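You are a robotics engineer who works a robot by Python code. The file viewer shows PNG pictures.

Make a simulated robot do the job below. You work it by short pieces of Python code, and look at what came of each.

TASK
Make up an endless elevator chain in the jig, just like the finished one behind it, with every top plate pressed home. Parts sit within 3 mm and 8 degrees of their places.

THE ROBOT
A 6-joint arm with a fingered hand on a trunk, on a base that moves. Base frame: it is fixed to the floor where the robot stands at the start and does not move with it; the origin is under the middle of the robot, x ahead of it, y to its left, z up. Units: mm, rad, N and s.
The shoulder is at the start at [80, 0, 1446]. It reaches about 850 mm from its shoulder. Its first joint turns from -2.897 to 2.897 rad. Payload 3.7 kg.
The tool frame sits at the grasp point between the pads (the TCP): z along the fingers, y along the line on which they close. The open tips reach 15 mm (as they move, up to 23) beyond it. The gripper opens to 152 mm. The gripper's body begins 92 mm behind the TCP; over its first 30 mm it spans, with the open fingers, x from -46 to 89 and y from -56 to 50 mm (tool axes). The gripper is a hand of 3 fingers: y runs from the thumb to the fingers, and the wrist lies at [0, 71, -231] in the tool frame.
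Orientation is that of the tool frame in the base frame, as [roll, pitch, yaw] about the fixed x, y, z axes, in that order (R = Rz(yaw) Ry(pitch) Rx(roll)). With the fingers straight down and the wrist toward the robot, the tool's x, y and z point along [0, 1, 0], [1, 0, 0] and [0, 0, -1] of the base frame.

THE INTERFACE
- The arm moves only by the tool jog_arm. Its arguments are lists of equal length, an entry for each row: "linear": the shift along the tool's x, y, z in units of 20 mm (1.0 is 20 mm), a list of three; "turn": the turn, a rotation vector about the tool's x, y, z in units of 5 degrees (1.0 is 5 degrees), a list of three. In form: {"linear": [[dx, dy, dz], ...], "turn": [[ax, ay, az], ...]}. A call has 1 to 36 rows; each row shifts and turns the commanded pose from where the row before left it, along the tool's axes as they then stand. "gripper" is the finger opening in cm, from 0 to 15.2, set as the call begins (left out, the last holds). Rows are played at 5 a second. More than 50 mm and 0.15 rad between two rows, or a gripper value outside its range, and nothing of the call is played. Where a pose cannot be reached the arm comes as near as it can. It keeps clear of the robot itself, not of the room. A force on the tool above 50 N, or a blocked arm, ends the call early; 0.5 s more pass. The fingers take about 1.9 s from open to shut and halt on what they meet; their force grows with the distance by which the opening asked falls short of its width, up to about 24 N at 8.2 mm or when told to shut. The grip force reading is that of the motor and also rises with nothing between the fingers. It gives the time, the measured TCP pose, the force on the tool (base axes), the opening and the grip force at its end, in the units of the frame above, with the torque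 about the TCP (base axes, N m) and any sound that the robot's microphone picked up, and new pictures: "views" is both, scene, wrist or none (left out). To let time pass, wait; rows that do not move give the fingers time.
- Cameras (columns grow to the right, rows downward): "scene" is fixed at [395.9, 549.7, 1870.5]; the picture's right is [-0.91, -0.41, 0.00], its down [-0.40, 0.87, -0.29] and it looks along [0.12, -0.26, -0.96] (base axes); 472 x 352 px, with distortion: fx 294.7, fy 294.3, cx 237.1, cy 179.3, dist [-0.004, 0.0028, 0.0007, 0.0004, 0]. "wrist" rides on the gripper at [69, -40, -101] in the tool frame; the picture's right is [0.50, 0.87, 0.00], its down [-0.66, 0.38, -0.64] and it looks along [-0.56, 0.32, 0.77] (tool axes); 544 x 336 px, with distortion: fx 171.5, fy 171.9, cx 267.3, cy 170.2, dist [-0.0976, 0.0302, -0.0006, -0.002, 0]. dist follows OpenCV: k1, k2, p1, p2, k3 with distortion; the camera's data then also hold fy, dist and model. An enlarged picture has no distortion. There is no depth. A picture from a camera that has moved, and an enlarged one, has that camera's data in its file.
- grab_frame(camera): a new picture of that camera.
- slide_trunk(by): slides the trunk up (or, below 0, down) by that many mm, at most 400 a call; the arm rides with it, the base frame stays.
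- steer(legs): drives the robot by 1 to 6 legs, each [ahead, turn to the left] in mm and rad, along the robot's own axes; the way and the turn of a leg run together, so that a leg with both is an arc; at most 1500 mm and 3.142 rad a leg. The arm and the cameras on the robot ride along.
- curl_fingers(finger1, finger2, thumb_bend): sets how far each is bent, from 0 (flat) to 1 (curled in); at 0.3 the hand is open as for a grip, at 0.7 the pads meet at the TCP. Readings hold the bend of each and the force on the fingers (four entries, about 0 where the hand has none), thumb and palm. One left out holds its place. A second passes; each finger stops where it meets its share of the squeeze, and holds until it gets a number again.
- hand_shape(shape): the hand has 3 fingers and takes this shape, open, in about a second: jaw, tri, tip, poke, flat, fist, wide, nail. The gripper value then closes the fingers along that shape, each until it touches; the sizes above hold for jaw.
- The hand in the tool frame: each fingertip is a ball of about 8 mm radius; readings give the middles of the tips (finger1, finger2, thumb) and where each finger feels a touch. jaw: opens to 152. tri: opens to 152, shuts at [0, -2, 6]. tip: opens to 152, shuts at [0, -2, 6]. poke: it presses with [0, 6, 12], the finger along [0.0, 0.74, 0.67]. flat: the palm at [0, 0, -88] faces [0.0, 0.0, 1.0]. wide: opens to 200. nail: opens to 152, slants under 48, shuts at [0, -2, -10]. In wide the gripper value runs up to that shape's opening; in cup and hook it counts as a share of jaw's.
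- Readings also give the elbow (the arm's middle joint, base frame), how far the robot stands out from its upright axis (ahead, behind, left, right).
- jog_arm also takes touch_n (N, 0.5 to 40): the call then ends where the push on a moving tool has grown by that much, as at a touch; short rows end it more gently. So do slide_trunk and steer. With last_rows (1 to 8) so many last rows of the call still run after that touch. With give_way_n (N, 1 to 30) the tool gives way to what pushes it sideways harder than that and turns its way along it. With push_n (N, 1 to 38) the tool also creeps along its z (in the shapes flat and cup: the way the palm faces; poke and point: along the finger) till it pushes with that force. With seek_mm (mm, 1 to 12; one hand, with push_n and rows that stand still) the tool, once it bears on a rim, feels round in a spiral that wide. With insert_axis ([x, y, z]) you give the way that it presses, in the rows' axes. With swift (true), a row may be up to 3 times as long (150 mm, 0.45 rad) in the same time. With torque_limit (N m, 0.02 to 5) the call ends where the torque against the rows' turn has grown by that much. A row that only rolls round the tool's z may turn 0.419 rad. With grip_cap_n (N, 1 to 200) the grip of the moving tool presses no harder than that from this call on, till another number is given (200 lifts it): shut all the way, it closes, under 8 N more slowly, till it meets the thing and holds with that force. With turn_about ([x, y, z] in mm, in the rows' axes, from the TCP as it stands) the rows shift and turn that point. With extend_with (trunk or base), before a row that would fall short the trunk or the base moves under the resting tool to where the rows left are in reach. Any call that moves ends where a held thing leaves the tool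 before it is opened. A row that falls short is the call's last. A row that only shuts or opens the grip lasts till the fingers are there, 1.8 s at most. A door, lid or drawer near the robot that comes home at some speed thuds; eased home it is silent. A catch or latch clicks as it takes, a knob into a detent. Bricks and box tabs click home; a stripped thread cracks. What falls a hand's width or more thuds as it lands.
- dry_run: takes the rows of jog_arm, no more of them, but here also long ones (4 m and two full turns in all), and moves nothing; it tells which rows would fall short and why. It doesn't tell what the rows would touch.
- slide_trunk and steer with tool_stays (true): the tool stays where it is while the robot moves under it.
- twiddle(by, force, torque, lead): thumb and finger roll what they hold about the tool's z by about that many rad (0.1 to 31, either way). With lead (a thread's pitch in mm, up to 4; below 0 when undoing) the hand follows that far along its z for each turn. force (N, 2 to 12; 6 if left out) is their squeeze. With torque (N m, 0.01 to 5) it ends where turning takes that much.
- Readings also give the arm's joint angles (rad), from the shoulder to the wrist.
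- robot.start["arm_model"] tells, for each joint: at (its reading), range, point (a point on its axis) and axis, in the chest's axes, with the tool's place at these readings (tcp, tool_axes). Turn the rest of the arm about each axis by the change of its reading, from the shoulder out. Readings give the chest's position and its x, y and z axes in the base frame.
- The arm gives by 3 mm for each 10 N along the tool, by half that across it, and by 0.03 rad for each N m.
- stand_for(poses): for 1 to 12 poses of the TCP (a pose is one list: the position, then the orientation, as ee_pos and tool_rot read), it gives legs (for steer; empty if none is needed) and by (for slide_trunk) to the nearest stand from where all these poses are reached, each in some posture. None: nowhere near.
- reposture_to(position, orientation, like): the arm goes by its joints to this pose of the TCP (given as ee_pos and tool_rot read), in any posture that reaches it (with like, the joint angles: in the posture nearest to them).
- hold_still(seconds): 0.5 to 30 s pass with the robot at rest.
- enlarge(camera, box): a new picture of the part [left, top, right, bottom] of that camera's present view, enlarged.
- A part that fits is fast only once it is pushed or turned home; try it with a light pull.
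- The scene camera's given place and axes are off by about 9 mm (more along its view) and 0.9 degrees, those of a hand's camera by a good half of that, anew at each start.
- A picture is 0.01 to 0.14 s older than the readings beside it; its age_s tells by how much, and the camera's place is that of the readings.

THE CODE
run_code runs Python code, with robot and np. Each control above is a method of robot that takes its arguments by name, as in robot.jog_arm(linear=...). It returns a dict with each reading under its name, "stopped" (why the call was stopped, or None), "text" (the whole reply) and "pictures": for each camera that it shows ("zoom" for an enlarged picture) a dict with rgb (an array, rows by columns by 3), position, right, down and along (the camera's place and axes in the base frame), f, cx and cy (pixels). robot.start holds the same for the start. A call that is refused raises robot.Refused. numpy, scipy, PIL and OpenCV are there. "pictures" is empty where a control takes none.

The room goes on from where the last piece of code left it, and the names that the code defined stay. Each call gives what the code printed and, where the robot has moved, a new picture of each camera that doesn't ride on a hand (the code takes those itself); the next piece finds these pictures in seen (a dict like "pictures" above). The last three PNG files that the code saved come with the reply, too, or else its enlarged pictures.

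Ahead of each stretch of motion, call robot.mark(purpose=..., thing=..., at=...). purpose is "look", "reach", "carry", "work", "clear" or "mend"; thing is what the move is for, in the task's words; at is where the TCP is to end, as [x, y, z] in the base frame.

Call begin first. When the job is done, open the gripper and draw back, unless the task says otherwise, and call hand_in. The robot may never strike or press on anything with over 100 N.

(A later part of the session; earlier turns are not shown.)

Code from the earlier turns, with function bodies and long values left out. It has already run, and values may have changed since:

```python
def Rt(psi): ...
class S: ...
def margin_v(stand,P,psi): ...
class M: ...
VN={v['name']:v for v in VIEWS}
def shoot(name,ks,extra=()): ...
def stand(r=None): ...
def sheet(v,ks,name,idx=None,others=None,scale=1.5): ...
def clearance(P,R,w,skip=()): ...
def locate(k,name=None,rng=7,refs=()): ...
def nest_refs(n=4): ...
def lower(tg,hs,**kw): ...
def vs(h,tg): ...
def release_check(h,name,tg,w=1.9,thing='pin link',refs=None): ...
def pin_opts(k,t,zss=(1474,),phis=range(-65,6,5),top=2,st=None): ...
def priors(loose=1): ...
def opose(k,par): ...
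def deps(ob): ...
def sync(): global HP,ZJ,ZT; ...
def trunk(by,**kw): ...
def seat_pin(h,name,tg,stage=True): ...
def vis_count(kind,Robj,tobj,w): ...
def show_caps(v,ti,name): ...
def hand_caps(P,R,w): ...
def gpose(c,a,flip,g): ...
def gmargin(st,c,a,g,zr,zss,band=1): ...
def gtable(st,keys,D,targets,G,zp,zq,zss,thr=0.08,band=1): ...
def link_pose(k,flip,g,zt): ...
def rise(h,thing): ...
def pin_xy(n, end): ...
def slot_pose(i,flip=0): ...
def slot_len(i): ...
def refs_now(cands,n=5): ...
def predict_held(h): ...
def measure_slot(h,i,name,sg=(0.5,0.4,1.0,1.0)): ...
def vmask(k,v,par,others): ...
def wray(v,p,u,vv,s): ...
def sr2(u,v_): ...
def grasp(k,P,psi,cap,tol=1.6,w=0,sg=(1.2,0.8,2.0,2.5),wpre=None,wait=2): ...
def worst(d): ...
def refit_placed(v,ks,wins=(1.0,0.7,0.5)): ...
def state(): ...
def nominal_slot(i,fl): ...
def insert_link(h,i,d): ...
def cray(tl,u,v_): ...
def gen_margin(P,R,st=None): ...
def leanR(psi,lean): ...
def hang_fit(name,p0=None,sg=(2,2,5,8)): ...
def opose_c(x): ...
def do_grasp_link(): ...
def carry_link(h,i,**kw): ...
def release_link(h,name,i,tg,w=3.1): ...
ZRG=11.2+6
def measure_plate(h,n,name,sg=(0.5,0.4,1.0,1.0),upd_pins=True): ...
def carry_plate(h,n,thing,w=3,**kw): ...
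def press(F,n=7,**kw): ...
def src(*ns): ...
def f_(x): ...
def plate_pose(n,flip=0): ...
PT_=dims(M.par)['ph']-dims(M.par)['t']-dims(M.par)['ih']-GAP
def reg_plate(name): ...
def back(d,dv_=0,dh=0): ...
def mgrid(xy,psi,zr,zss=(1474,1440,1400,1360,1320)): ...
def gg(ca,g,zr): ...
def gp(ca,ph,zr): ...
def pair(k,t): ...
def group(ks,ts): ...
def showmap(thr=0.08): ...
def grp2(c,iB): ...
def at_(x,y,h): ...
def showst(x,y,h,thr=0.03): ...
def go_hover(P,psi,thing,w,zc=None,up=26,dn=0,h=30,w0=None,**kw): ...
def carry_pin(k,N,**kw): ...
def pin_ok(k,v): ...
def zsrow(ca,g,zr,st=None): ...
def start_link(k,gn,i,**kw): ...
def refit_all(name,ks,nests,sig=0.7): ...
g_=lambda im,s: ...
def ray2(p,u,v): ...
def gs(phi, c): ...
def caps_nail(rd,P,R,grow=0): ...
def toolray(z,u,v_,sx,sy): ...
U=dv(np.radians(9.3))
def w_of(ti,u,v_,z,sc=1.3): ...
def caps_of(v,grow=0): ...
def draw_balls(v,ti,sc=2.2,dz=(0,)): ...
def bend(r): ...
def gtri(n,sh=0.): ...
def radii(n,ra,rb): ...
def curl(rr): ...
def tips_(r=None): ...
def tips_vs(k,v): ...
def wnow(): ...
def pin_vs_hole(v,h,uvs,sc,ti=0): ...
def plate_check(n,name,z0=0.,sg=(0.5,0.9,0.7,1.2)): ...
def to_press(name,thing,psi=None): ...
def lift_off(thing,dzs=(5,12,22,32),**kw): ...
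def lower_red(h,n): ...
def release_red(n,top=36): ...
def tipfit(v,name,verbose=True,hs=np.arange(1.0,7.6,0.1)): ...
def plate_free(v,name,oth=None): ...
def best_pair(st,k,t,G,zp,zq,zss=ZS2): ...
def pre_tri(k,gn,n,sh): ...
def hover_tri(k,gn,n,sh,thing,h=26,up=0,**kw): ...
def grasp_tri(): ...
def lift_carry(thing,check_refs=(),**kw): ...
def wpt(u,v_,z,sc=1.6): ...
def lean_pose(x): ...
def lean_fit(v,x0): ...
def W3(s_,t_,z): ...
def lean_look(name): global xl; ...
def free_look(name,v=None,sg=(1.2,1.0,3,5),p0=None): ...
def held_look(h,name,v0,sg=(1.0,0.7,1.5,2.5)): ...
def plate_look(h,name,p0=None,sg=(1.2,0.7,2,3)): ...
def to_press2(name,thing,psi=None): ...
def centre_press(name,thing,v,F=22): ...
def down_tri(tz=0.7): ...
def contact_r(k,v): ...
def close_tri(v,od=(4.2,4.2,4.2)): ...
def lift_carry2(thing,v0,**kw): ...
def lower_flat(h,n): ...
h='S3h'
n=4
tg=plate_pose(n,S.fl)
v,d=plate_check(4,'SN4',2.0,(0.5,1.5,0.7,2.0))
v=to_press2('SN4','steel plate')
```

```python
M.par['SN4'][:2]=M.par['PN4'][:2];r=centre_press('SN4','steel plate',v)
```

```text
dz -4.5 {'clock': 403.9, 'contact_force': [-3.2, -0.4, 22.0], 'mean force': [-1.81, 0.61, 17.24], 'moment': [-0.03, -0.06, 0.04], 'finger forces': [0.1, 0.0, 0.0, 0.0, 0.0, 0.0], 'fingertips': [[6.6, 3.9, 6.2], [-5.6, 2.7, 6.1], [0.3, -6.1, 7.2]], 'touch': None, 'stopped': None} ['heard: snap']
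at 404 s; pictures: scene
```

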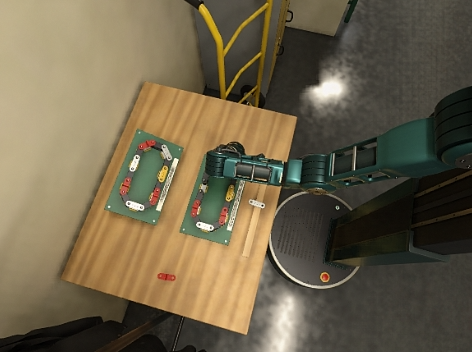

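```python
r=lift_off('steel plate',(4,12,24,36),gripper=2.8)
M.par['SN4'][:2]=M.par['PN4'][:2];reg_plate('SN4')
v,d=plate_check(4,'SN4',0.0,(0.5,1.0,0.7,1.2));print(plate_free(v,'SN4'));sheet(v,v['oth'],'a.png',[0],scale=2)
M.par['SN4'][:2]=M.par['PN4'][:2];reg_plate('SN4')
st=stand();x=M.par['PN2'];y=M.par['S1']
for zs in (1450,1440,1430,1420,1410):
    xy,psi=gpose(y[:2],y[2],0,gtri('tt',2));a=[margin_v(st[:3]+(zs,),np.r_[xy,z],psi)[0] for z in (866,895,925)]
    xy,psi=gpose(x[:2],x[2],0,gtri('tt',2));b=[margin_v(st[:3]+(zs,),np.r_[xy,z],psi)[0] for z in (900,925,935)];c=[margin_v(st[:3]+(zs,),np.r_[x[:2],z],psi)[0] for z in (900,925,945)]
    print(zs,np.round(a,2),np.round(b,2),np.round(c,2))
print(clearance(np.r_[xy,901],Rt(psi),np.array([30,30,115.]),['PN2']))
```

```text
t 405.3 fk-cmd [0. 0. 0.] F [0.0, 0.2, 0.1] w 28.1 g 0.0 stop None cmd [556.4 249.4 934.7] psi 84.4 zs 1478.9 []
{'RN6': (156, 192), 'PN2': (102, 144), 'PN5': (80, 102), 'PN4': (58, 93), 'IL4': (120, 154), 'IL3': (59, 72)} off [-1.5  1.2  1.2]
{'SN4': (82, 83)} xy 0.49 0.51 yaw 0.86 z 1.26 tilt 1.31 1.46
 vs target: along 0.03 across -0.93 yaw -0.09 z 2.16 pitch(+end up) -0.45 roll 0.60
{'SN4': (52, 85)}  vs target: along -0.01 across -1.34 yaw -0.37 z 0.03 pitch(+end up) -0.01 roll 0.01
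SN4 SN4rx protrusion, lateral, score, view angle [(6.9, 0.15, 5.3, 28), None]
[(6.9, 0.15, 5.3, 28), None]
1450 [0.15 0.15 0.18] [0.09 0.22 0.27] [0.14 0.27 0.26]
1440 [0.15 0.16 0.19] [0.15 0.27 0.25] [0.2  0.29 0.23]
1430 [0.15 0.17 0.2 ] [0.2  0.25 0.22] [0.25 0.26 0.2 ]
1420 [0.15 0.18 0.19] [0.25 0.22 0.19] [0.3  0.23 0.17]
1410 [0.16 0.19 0.18] [0.27 0.19 0.16] [0.28 0.2  0.14]
{'PN3': 7.2, 'PN1': 21.7, 'IL1': 3.6, 'IL2': 2.7, 'RN1': 15.5}
at 405 s; pictures: scene, a.png
```

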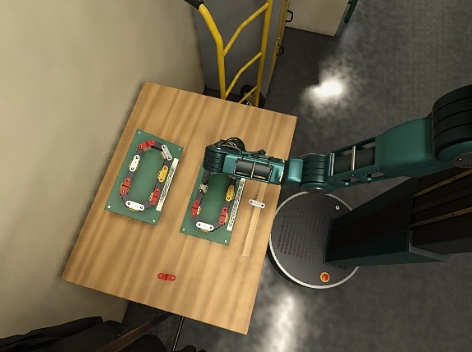

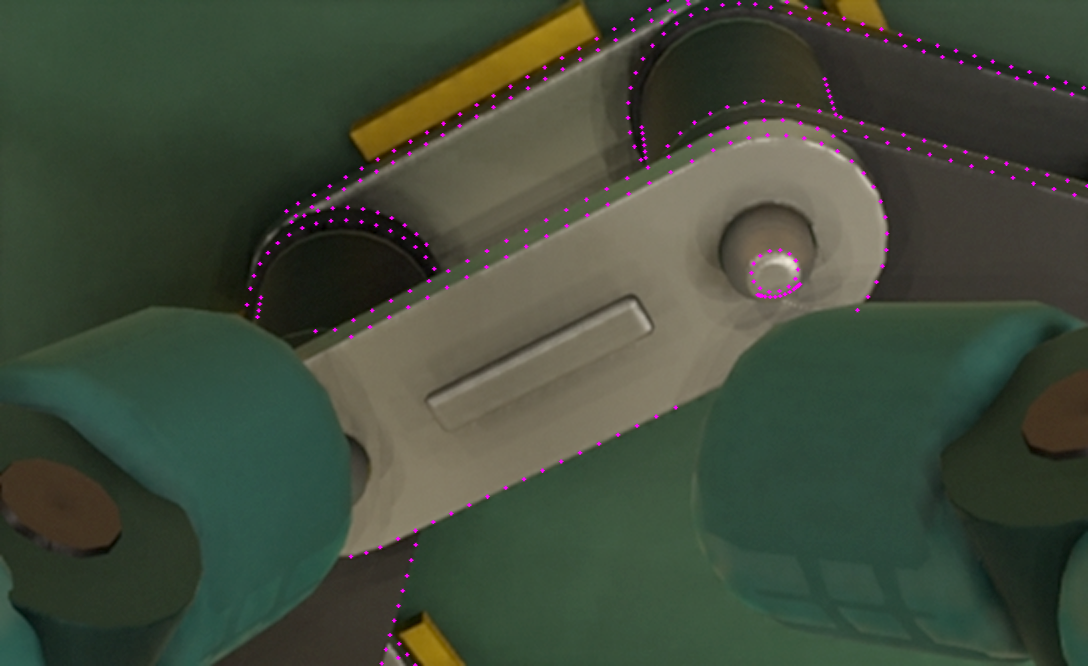

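```python
r=hover_tri('S1','tt',2,2,'steel plate',h=76,up=0)
if r:
    r=trunk(-50)
    v,g=locate('S1');print(g,M.par['S1'][:2],np.degrees(M.par['S1'][2]),'s',M.par['S1'][:2]@U);tips_vs('S1',v);sheet(v,['S1'],'a.png',[0],scale=2)
```

```text
('S1', 'tt', 2, 0, 2) 0.15 185.20968474035934
clear {} {}
rows 18 margin 0.12 end 0.16 every row is in reach
t 406.4 fk-cmd [-0.1  0.   0. ] F [-0.2, -0.2, -0.1] w 64.6 g 0.0 stop None cmd [556.4 249.4 934.7] psi 84.4 zs 1478.9 []
 r [22.4 21.9 66.6] z [6.  5.8 5.4] bend [0.63, 0.63, 0.41] [0.1, 0.0, 0.1, 0.0, 0.1, 0.1] None
t 410.3 fk-cmd [-0.1  1.  -0.7] F [0.0, 0.4, 0.5] w 65.7 g 0.1 stop None cmd [408.8 310.8 944.6] psi -174.7 zs 1478.9 []
 t 410.3 r [22.4 21.9 68. ] az [ 30. 151. -90.] z [6.  5.8 5. ] bend [0.63, 0.63, 0.41] [0.0, 0.0, 0.0, 0.0, 0.0, 0.1] None
t 411.5 fk-cmd [ 0.4  0.1 -0.6] F [-0.1, -0.5, -0.1] w 65.7 g 0.1 stop None cmd [408.8 310.8 894.1] psi -174.7 zs 1428.4 []
S1a {'S1': (146, 167)} moved [-1.2  0.9] -0.3 view [-0.   0.   0.7  0.4  0.7  0. ] off [-0.5 -0.2  2. ] 0.39
0.874251497005988 [431.62578226 312.53212639] 4.93475097118161 s 476.4587564122879
 tips in plate frame (z from mid-plane) [[-33.5, -18.9, 25.7], [-33.0, 19.7, 25.8], [45.6, 0.3, 26.5]] gaps [5.6 5.9 7.6]
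at 412 s; pictures: scene, b.png, a.png
```

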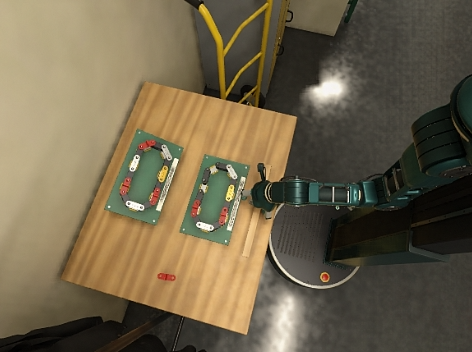

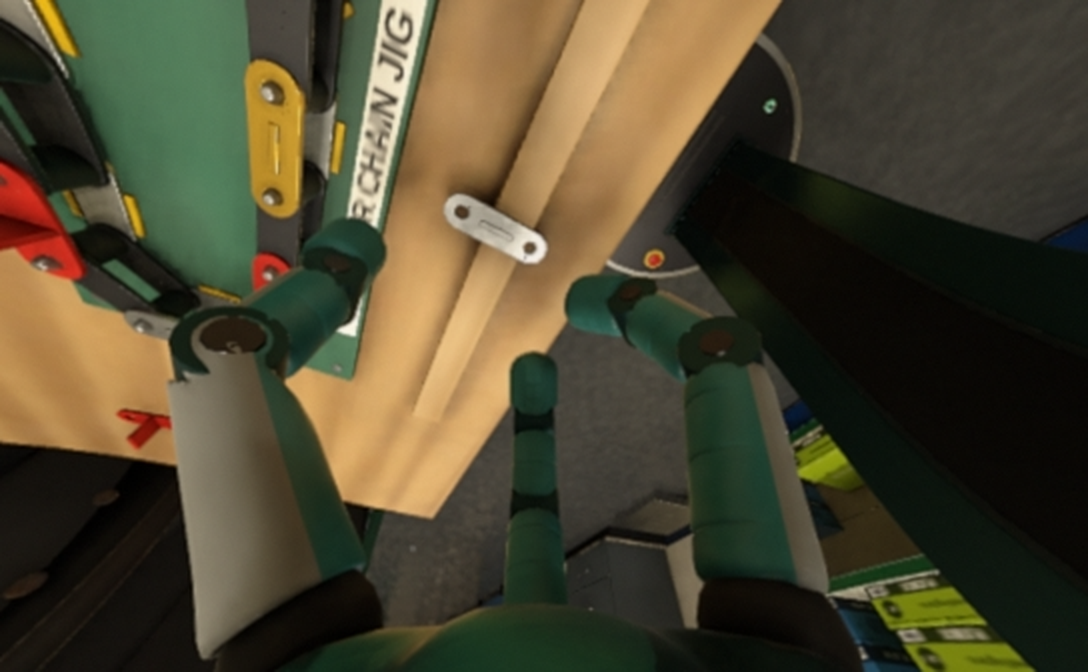

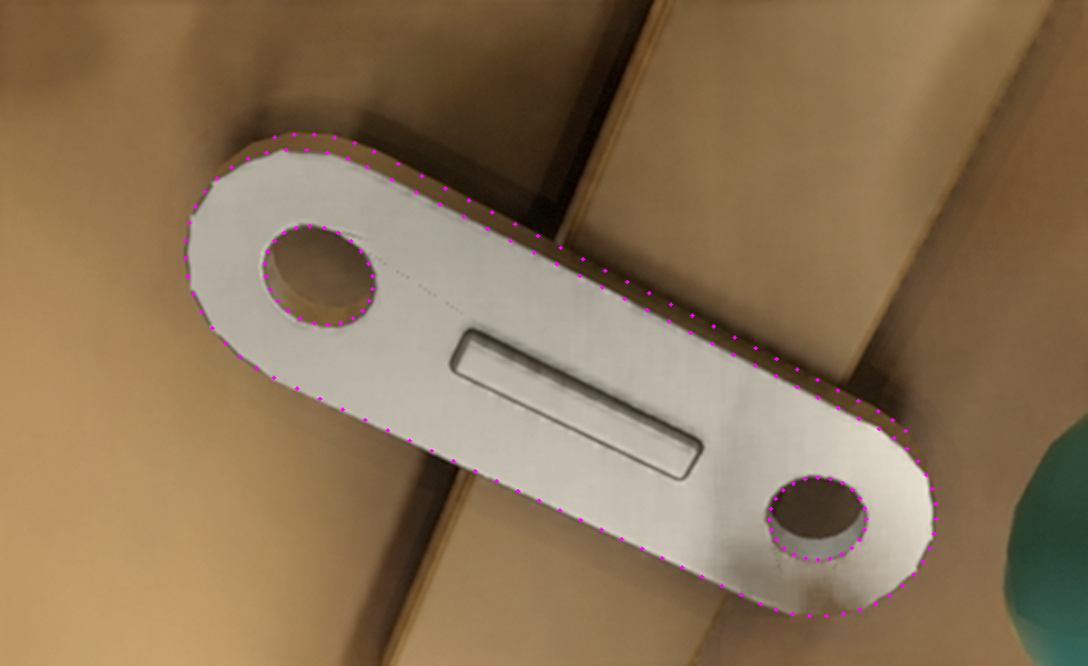

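```python
v,t,ok=down_tri(0.9)
if ok and 0.2<t[:,2].mean()<1.45 and t[:,2].max()<2.0:
    v2,t=close_tri(v,(3.9,3.9,4.8))
```

```text
t 412.5 fk-cmd [ 1.5  1.4 -0.7] F [-0.3, 0.5, 0.6] w 67.5 g 0.0 stop None cmd [408.6 310.4 869. ] psi -174.7 zs 1428.4 []
 t 412.5 r [22.4 21.9 68.6] az [ 30. 151. -90.] z [6.  5.8 6. ] bend [0.63, 0.63, 0.4] [0.1, 0.1, 0.1, 0.0, 0.0, 0.0] None
{'S1': (161, 169)} err [-0.51 -0.59 -0.5 ] -0.46
 tips in plate frame (z from mid-plane) [[-33.0, -19.0, 1.1], [-32.9, 19.7, 1.2], [46.5, 0.9, 0.7]] gaps [5.3 5.8 8.5]
contact r [17.  16.1 60. ]
t 413.8 fk-cmd [ 0.8  1.  -0.5] F [1.4, -0.1, -0.8] w 50.8 g 4.5 stop None cmd [408.6 310.4 869. ] psi -174.7 zs 1428.4 []
 r [16.7 15.6 55.3] z [6.8 7.  5.3] bend [0.65, 0.65, 0.45] [3.3, 3.4, 0.0, 0.1, 3.9, 0.1] [[8.9, 5.6, 7.2], [-9.0, 5.1, 7.2], [0.8, -49.8, 5.5]]
 gripped {'S1h': (142, 152)} xy -1.75 -0.87 yaw -0.60 z 0.76 tilt 0.27 -2.82 sd xy 0.15 0.38 yaw 0.62 z 0.56 tilt 0.60 0.91
[  1.4 -20.3   6. ] xy 429.88 311.66 yaw 4.34 z 861.36 tilt 0.27 -2.82 [1.4, -0.1, -0.8]
 tips in plate frame (z from mid-plane) [[-28.2, -13.6, 0.9], [-28.1, 14.5, 0.6], [35.1, 1.7, -1.0]] gaps [-1.8 -1.  -2.8]
at 414 s; pictures: scene, a.png
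```

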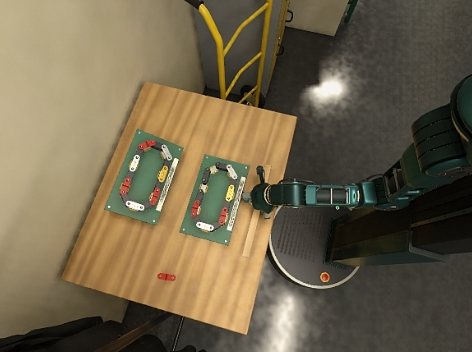

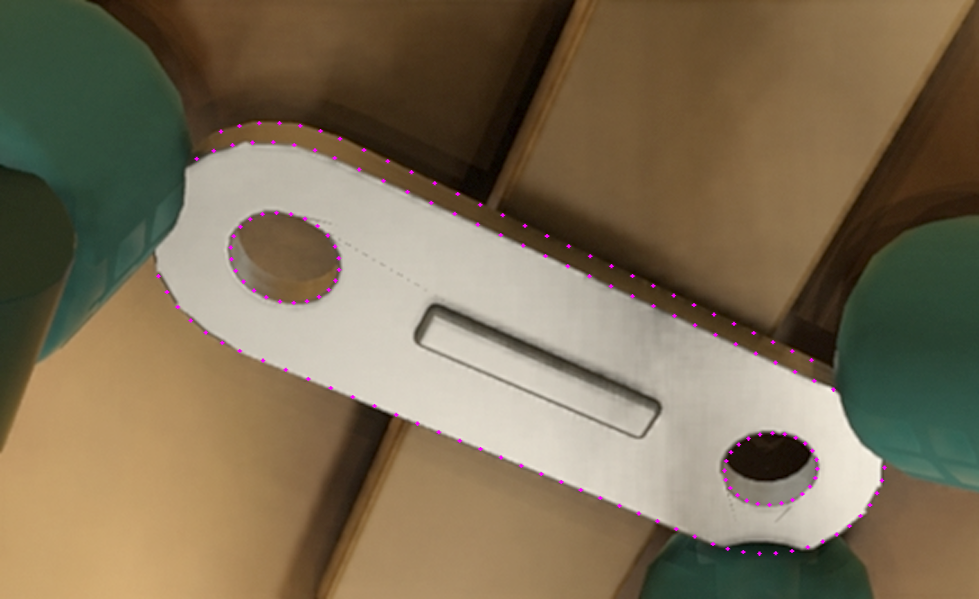

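```python
d=lift_carry2('steel plate',v2,up=24,zbot=916)
```

```text
t 414.8 fk-cmd [ 1.  -0.1 -0.6] F [0.4, 0.3, -0.6] w 50.6 g 7.8 stop None cmd [408.6 310.4 877. ] psi -174.7 zs 1428.4 []
 t 414.8 r [16.7 15.6 55.4] az [ 29. 151. -90.] z [6.8 7.  7. ] bend [0.65, 0.66, 0.46] [4.4, 4.4, 0.0, 0.0, 5.1, 0.0] [[8.9, 4.5, 7.6], [-9.2, 5.2, 6.7], [0.6, -49.5, 6.8]]
{'S1h': (140, 155)} [  2.1 -20.2   5.6] xy 429.82 309.96 yaw 2.84 z 869.94 tilt 0.41 -3.37
 tips in plate frame (z from mid-plane) [[-27.8, -13.6, 0.8], [-28.4, 14.5, 0.5], [35.0, 3.9, -3.5]] gaps [-2.  -0.9 -2.5]
 tips in plate frame (z from mid-plane) [[-27.8, -13.6, 0.8], [-28.4, 14.5, 0.5], [35.0, 3.9, -3.5]] gaps [-2.  -0.9 -2.5]
flip 0
held clear {'PN2': 4.5, 'IL2': 13.3, 'IL1': 13.3} hand clear {'YN5': 14.9, 'PN5': 10.6, 'PN2': 4.1, 'IL2': 3.5, 'IL1': 6.3}
rows 17 margin 0.15 end 0.28 every row is in reach
t 418.8 fk-cmd [ 0.5 -0.2 -0.6] F [0.0, 0.2, -0.5] w 50.5 g 7.1 stop None cmd [626.4 359.2 908.7] psi 101.8 zs 1428.4 []
[4.3, 4.4, 0.0, 0.1, 5.0, 0.0] [[14.5, 8.2, 6.8], [-13.6, 7.6, 7.0], [-0.3, -55.4, 7.0]]
S1hp {'PN2': (39, 66), 'IL2': (154, 184), 'IL1': (63, 99), 'RN6': (140, 164), 'PN3': (92, 127), 'N3': (31, 45)} [ 1.6 -0.4  0.2  0.5  3.3  3.5] off [-1.9  0.9  0.9]
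 held {'S1h': (154, 154)} moved xy 0.43 0.25 yaw 0.46 z -0.86 tilt 1.47 -1.08 sd xy 0.31 0.18 yaw 0.54 z 0.47 tilt 0.88 0.55
 pins {'PN2': ((55, 64), [0.21, 0.02], 0.21), 'IL2': ((155, 185), [0.06, -0.09], 0.2), 'IL1': ((71, 100), [-0.16, 0.19], 0.0)}
 vs target: along 0.70 across 1.26 yaw 0.62 z 11.18 pitch(+end up) -1.36 roll 1.35
 t 418.8 r [16.7 15.6 55.4] az [ 29. 151. -90.] z [6.8 7.  7. ] bend [0.65, 0.66, 0.46] [4.3, 4.4, 0.0, 0.1, 5.0, 0.0] [[8.9, 4.9, 7.1], [-8.8, 5.3, 7.1], [1.5, -49.8, 6.8]]
at 419 s; pictures: scene, c.png, b.png, a.png
```

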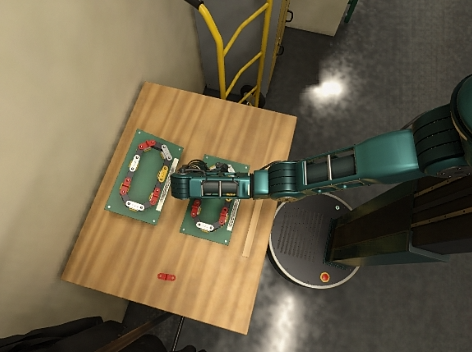

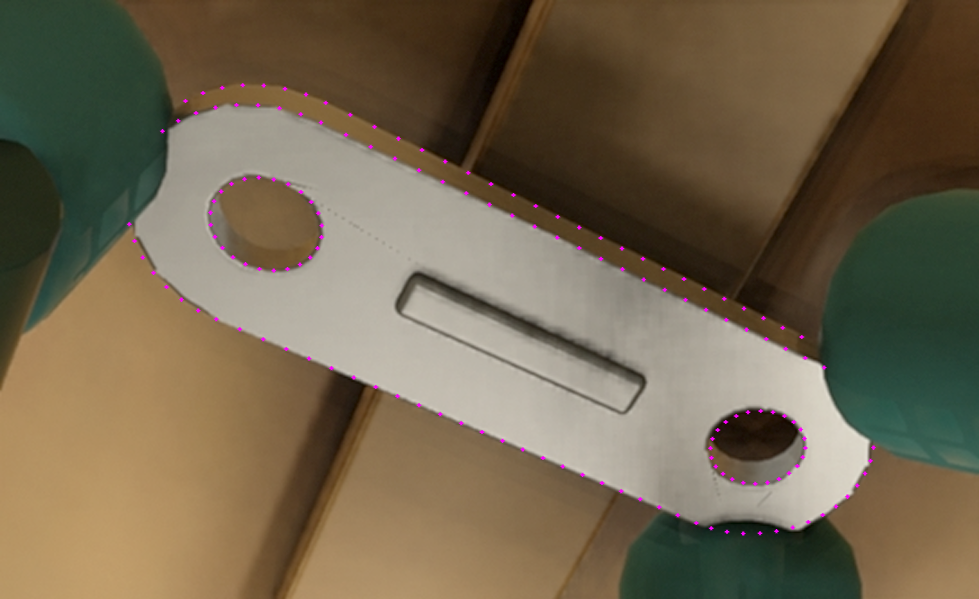

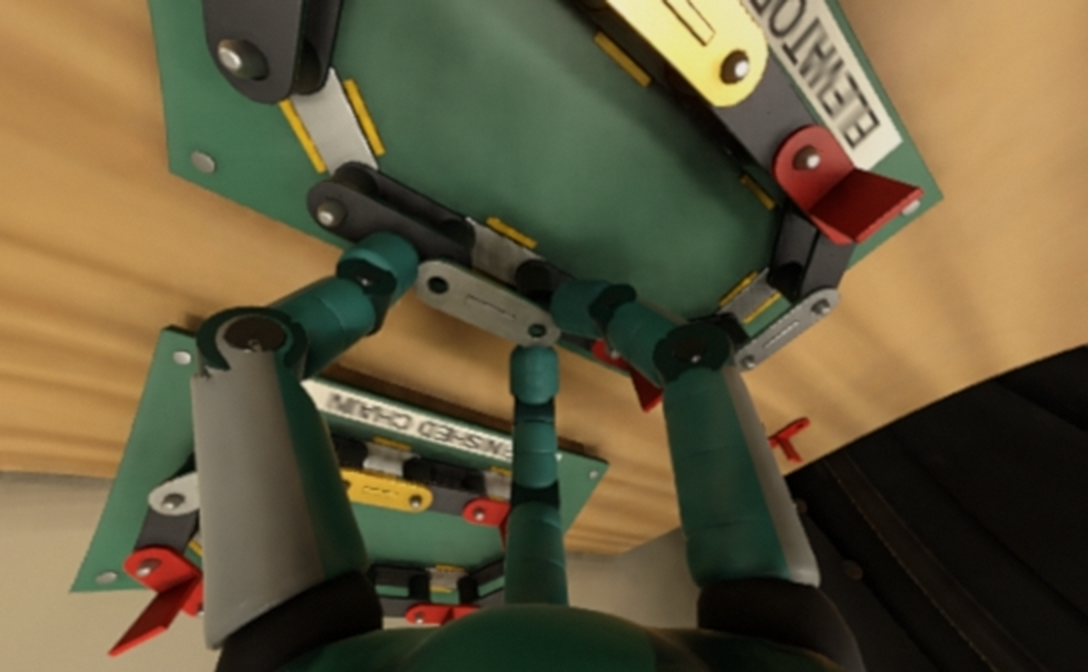

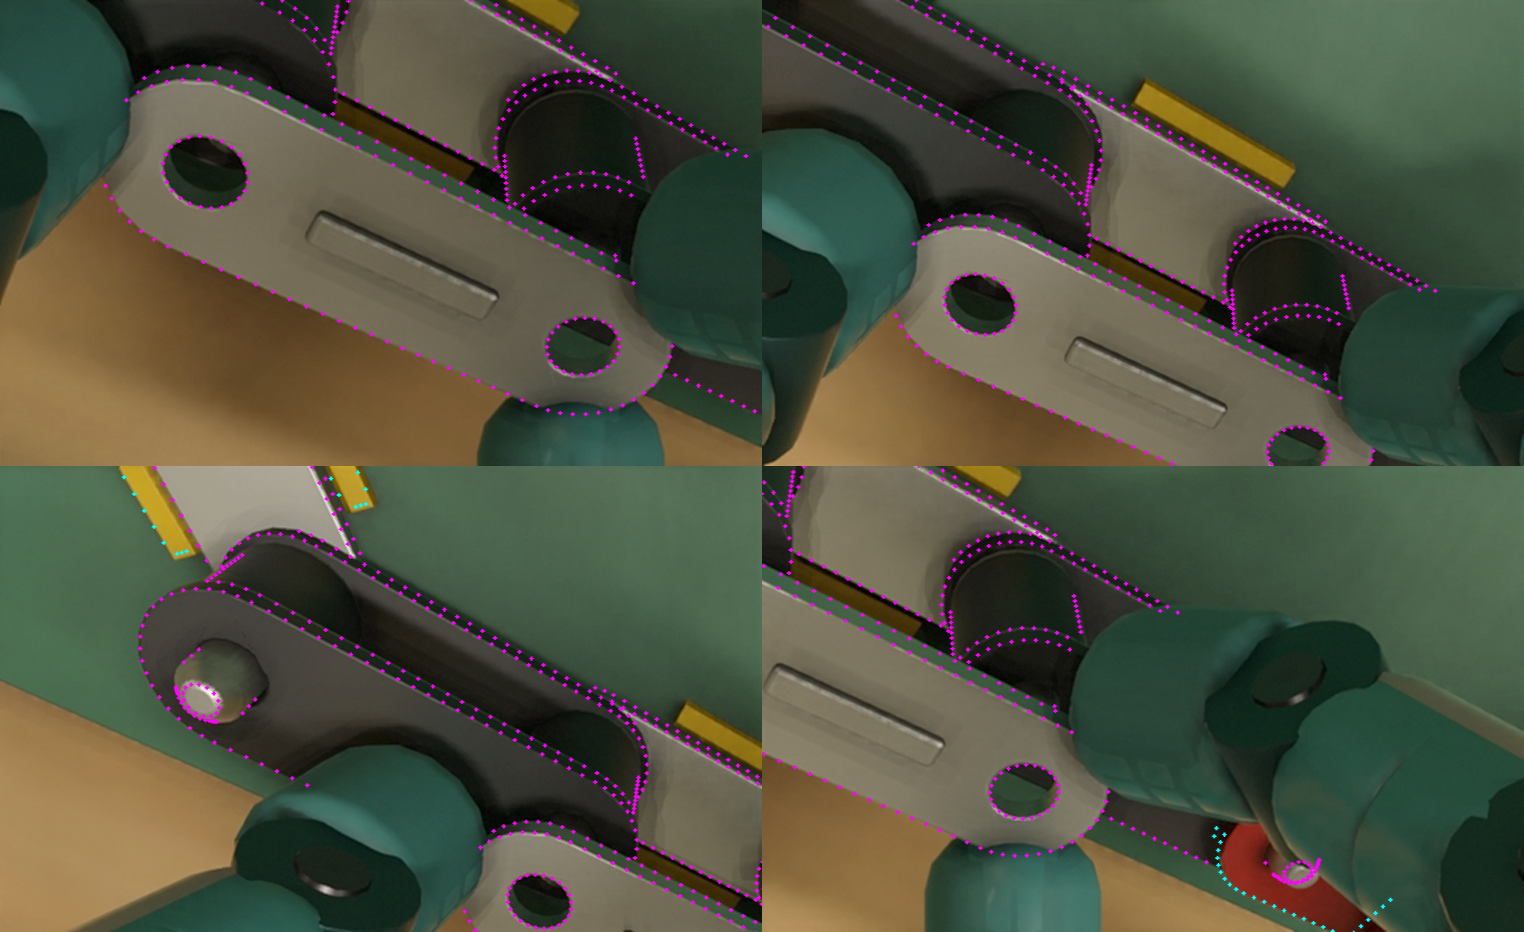

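```python
vv=shoot('Yo',['YN5','RN6','SN7']);M.par['v_'+vv['name']]=M.par['v_'+list(VN)[-2]].copy();print(list(VN)[-2:])
for nm in ('YN5','RN6','SN7'):
    try: plate_free(vv,nm)
    except Exception as e: print(nm,e)
sheet(vv,['YN5','PN5','IL5','RN6','PN6'],'c.png',scale=1.2)
v,d=lower_flat('S1h',2)
```

```text
['S1hp', 'Yo']
{'YN5': (48, 48)}  vs target: along 0.15 across 0.14 yaw 1.23 z -0.26 pitch(+end up) 0.01 roll 0.03
YN5 Yo protrusion, lateral, score, view angle [(5.3, -0.0, 6.9, 30), None]
{'RN6': (148, 164)}  vs target: along -0.17 across -0.04 yaw 0.67 z -0.01 pitch(+end up) -0.57 roll -0.17
RN6 Yo protrusion, lateral, score, view angle [None, (5.0, 0.15, 7.1, 41)]
{'SN7': (60, 86)}  vs target: along -0.18 across 0.02 yaw 0.06 z 0.49 pitch(+end up) 0.02 roll -0.15
SN7 Yo protrusion, lateral, score, view angle [None, (4.8, 0.3, 6.1, 56)]
t 420.1 fk-cmd [0. 0. 0.] F [0.5, 0.6, 0.2] w 52.4 g 3.9 stop stopped in row 3: the force on the tool changed by as much as was asked; the commanded pose now lies on the row's line, as far along as the tool got cmd [625.9 360.3 904.8] psi 101.0 zs 1428.4 []
 t 420.1 r [16.7 15.9 58.2] az [ 29. 146. -90.] z [6.8 7.5 4.8] bend [0.66, 0.66, 0.45] [2.8, 3.1, 0.0, 0.1, 2.0, 0.0] [[7.5, 3.4, 7.1], [-7.9, 4.4, 7.0], [0.6, -51.5, 5.2]]
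S1hs {'PN2': (41, 50), 'IL2': (163, 179), 'IL1': (59, 72), 'RN6': (133, 165), 'PN3': (101, 127), 'RN1': (49, 93)} [0.7 0.5 0.2 2.1 5.1 4.2] off [-1.3  0.5  1. ]
 held {'S1h': (154, 160)} moved xy 0.76 -1.13 yaw 1.42 z 0.14 tilt 0.69 -1.70 sd xy 0.24 0.13 yaw 0.48 z 0.38 tilt 0.79 0.53
 pins {'PN2': ((42, 50), [-0.05, -0.01], 0.22), 'IL2': ((165, 181), [0.01, -0.14], 0.02), 'IL1': ((65, 79), [-0.06, -0.0], -0.04)}
 vs target: along 0.34 across 0.50 yaw 1.10 z 7.85 pitch(+end up) -0.62 roll 1.23
 tips in plate frame (z from mid-plane) [[-29.4, -13.6, 1.5], [-30.3, 14.0, -0.8], [36.8, 1.3, 0.2]] gaps [-1.1 -0.3 -1.1]
at 420 s; pictures: scene, c.png, a.png
```

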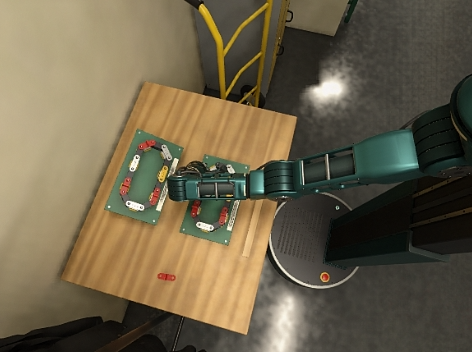

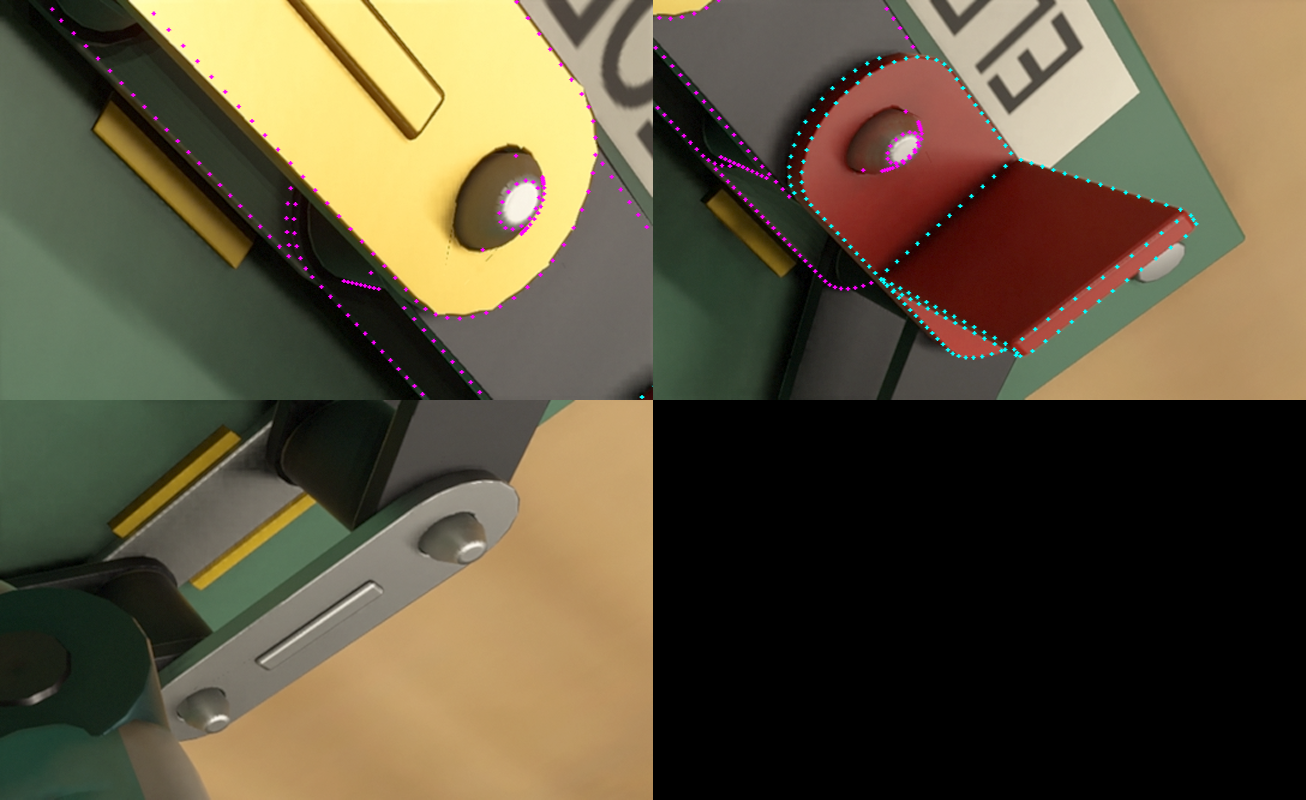

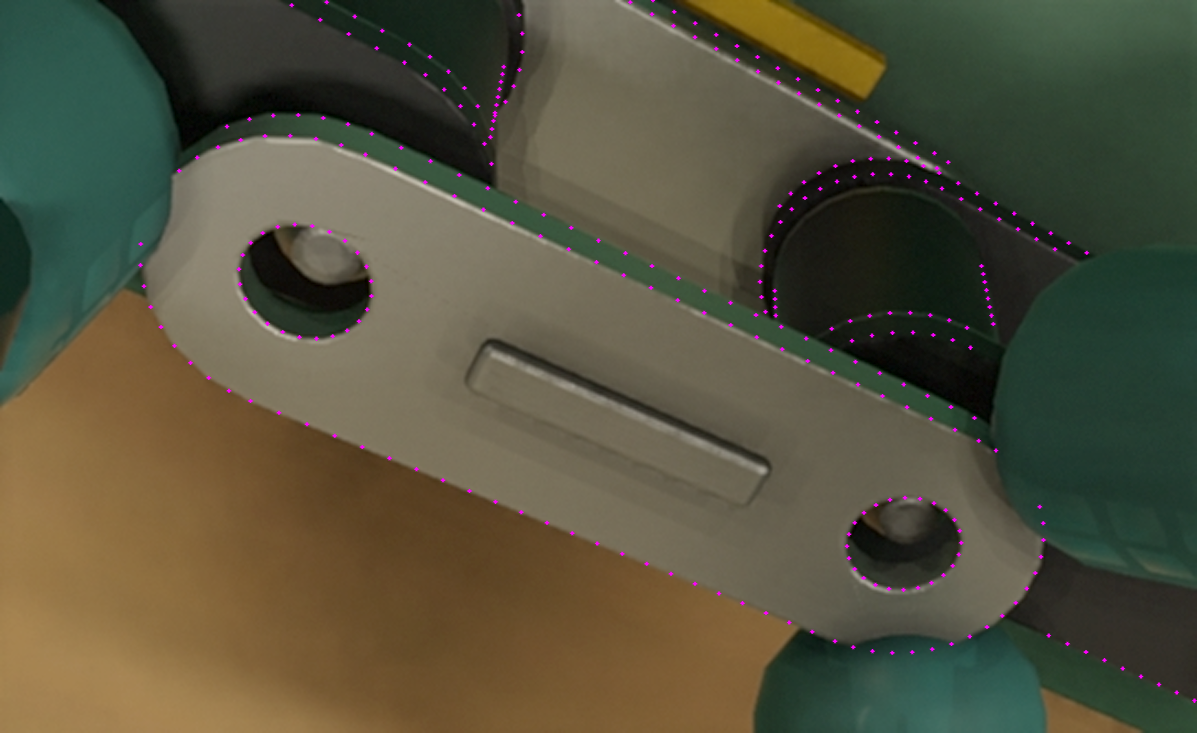

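```python
n=2;h='S1h';o=pin_vs_hole(v,h,[(322,256),(905,521)],2.2);print(worst(d),S.last['contact_force'],S.last['touch'])
```

```text
pin at [633.55 319.06] in plate frame [20.21 -0.24 -0.48] off hole [-0.43 -0.24]
 pin at [626.47 359.99] in plate frame [-21.32   0.46  -0.92] off hole [-0.69  0.46]
 span 41.54 model pins [632.92 318.85] [625.98 359.54]
0.7928739158259437 [0.5, 0.6, 0.2] [[7.5, 3.4, 7.1], [-7.9, 4.4, 7.0], [0.6, -51.5, 5.2]]
at 420 s; pictures: none, as the robot has not moved
```

```python
tg=plate_pose(n,S.fl);r=lower(tg,(PT_+0.1,PT_-0.8),touch_n=3.0);tips_()
v=measure_plate(h,n,h+'u');tg=plate_pose(n,S.fl);d=vs(h,tg);print(worst(d));sheet(v,v['oth'],'c.png',[0],scale=1.6)
if worst(d)<1.25 and d[3]<7.9:
    robot.mark(purpose='clear',thing='steel plate',at=S.P.tolist())
    r=curl(radii('tt',23,64));S.held=None
    v,d=plate_check(2,'SN2',2.0,(0.5,1.5,0.7,2.0));tips_vs('SN2',v)
    sheet(v,v['oth'],'a.png',[0],scale=2.2)
```

```text
t 421.3 fk-cmd [0. 0. 0.] F [-0.2, 0.0, -0.1] w 51.8 g 3.2 stop stopped in row 2: the force on the tool changed by as much as was asked; the commanded pose now lies on the row's line, as far along as the tool got cmd [625.6 360.2 904.1] psi 99.9 zs 1428.4 []
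 t 421.3 r [16.7 15.5 56.9] az [ 29. 149. -90.] z [6.8 6.8 5.7] bend [0.65, 0.65, 0.45] [2.2, 1.9, 0.0, 0.0, 2.0, 0.0] [[9.2, 4.2, 6.6], [-8.4, 5.1, 6.9], [0.8, -50.0, 6.2]]
S1hu {'PN2': (41, 51), 'IL2': (161, 177), 'IL1': (56, 66), 'RN6': (134, 165), 'PN3': (95, 127), 'RN1': (44, 89)} [ 0.9 -0.5  0.4  2.   3.6  3.8] off [-1.4  0.6  0.7]
 held {'S1h': (156, 159)} moved xy -0.35 0.43 yaw -1.07 z -0.46 tilt -0.37 3.55 sd xy 0.23 0.12 yaw 0.49 z 0.39 tilt 0.74 0.48
 pins {'PN2': ((41, 50), [-0.04, -0.01], 0.12), 'IL2': ((161, 178), [0.0, -0.02], 0.02), 'IL1': ((59, 72), [-0.07, 0.03], -0.08)}
 vs target: along 0.15 across -0.48 yaw -1.15 z 7.18 pitch(+end up) -0.02 roll -3.18
0.7086309351197118
t 422.5 fk-cmd [0.4 0.3 0.5] F [0.3, 0.2, 0.2] w 66.2 g 0.0 stop None cmd [625.6 360.2 904.1] psi 99.9 zs 1428.4 []
 r [23.7 22.  66.5] z [6.7 5.6 6.3] bend [0.62, 0.62, 0.41] [0.0, 0.0, 0.0, 0.0, 0.1, 0.0] None
{'RN6': (133, 165), 'PN3': (86, 127), 'RN1': (103, 146), 'PN2': (94, 113), 'IL2': (150, 171), 'IL1': (72, 81)} off [-1.5  0.7  0.8]
{'SN2': (120, 120)} xy 0.31 0.12 yaw 0.64 z 0.54 tilt 1.07 0.58
 vs target: along -0.27 across -0.54 yaw -0.12 z 1.93 pitch(+end up) 0.91 roll 0.66
 tips in plate frame (z from mid-plane) [[-32.8, -18.6, 8.3], [-30.7, 20.7, 6.8], [46.2, 2.1, 3.4]] gaps [4.9 5.7 8.3]
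at 422 s; pictures: scene, c.png, a.png
```

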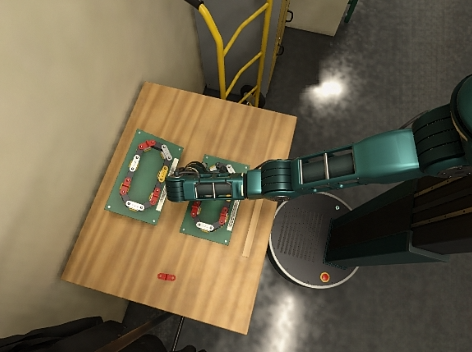

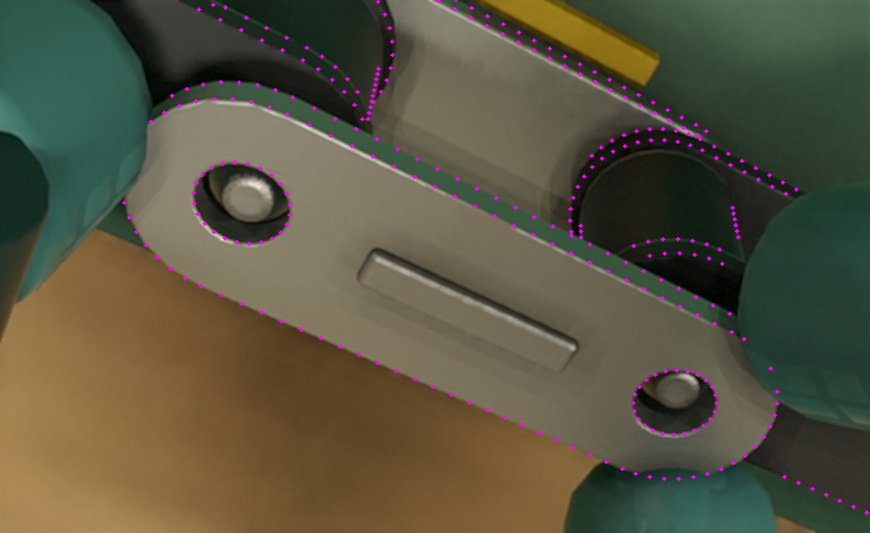

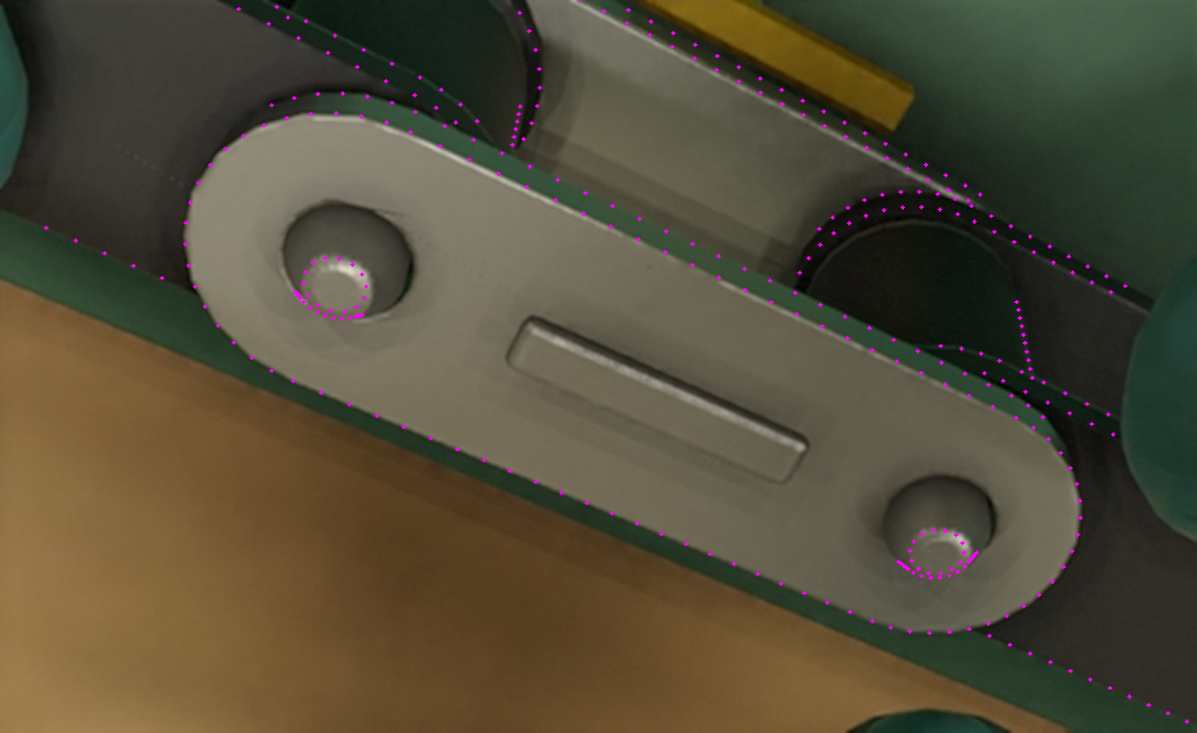

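```python
M.par['SN2'][:2]=M.par['PN2'][:2];M.par['SN2'][3]-=0.5;v=to_press2('SN2','steel plate')
```

```text
{'PN3': 5.2, 'PN2': 12.7, 'IL1': 8.8, 'IL2': 6.8, 'SN2': 7.2} {'PN2': 1.3, 'IL1': 6.5, 'IL2': 3.5}
rows 5 margin 0.26 end 0.27 every row is in reach
t 423.8 fk-cmd [-0.1 -0.9  0.2] F [-0.4, -0.1, -0.5] w 65.7 g 0.0 stop None cmd [628.7 339.3 919.8] psi 99.9 zs 1428.4 []
t 425.1 fk-cmd [ 0.1 -1.  -0.2] F [-0.1, 0.3, 0.3] w 33.7 g 0.0 stop None cmd [628.7 339.3 919.8] psi 99.9 zs 1428.4 []
 r [12.  12.4 42.2] z [6.8 6.8 9.7] bend [0.68, 0.68, 0.57] [0.0, 0.0, 0.0, 0.0, 0.1, 0.1] None
 t 425.6 r [ 9.8 10.5 28.8] az [ 26. 152. -89.] z [7.  5.9 9.8] bend [0.68, 0.69, 0.63] [0.0, 0.1, 0.0, 0.0, 0.0, 0.0] None
 t 426.1 r [ 9.8 10.5 17.7] az [ 26. 152. -92.] z [7.  5.9 8. ] bend [0.68, 0.69, 0.67] [0.1, 0.0, 0.0, 0.0, 0.0, 0.0] None
 t 426.6 r [ 9.8 10.5 10.5] az [ 26. 152. -94.] z [7.  5.9 5.9] bend [0.68, 0.69, 0.69] [0.0, 0.0, 0.0, 0.1, 0.0, 0.1] None
t 427.6 fk-cmd [ 0.9 -0.5 -0.2] F [0.0, -0.2, -0.3] w 0.0 g 18.1 stop None cmd [628.7 339.3 912.2] psi 99.9 zs 1428.4 []
 t 427.6 r [6.5 7.  5.7] az [ 29. 154. -89.] z [5.8 6.5 7. ] bend [0.71, 0.71, 0.7] [0.0, 0.0, 0.0, 0.1, 0.1, 0.0] None
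SN2q {'SN2': (35, 52), 'PN2': (68, 82), 'IL2': (176, 189), 'IL1': (61, 62), 'N3': (27, 44), 'N5': (21, 30)} [ 1.4 -0.   0.2  0.   2.2  3. ] off [-2.3  0.8  1.2]
 tips mean in plate frame [ 1.   1.6 14.3]
at 428 s; pictures: scene, a.png
```

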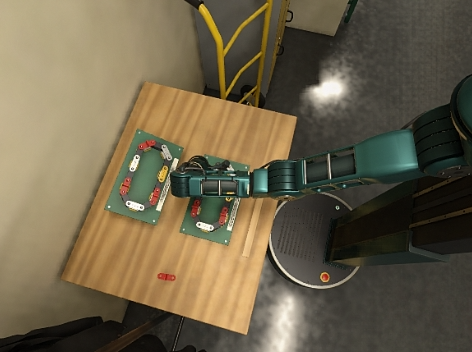

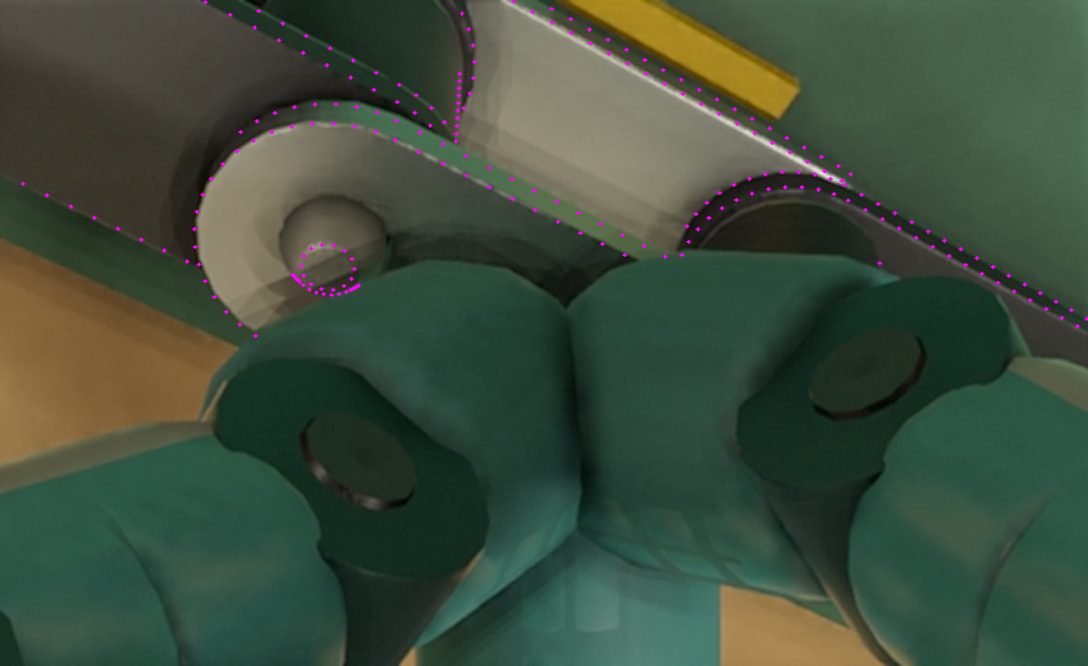

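```python
r=centre_press('SN2','steel plate',v)
st=stand();print(st,M.par['R2'],M.par['PN3'][:3],ZRG,S.band)
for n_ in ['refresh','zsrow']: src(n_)
```

```text
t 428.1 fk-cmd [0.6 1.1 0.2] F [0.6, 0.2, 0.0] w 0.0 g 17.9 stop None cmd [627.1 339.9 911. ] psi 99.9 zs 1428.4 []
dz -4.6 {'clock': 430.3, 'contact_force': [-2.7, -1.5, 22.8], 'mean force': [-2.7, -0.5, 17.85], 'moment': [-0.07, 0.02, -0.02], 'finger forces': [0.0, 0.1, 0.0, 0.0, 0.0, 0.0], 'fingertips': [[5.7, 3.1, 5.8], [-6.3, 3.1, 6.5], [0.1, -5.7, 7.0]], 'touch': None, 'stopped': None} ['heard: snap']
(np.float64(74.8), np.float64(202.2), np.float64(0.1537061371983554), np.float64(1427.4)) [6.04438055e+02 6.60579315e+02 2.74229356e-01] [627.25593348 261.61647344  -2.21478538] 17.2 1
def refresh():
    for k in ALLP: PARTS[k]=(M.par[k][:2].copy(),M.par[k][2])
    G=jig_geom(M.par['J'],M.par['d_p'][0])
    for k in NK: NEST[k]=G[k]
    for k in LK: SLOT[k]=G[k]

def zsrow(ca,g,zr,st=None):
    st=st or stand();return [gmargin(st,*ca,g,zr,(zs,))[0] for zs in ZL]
at 430 s; pictures: scene
```

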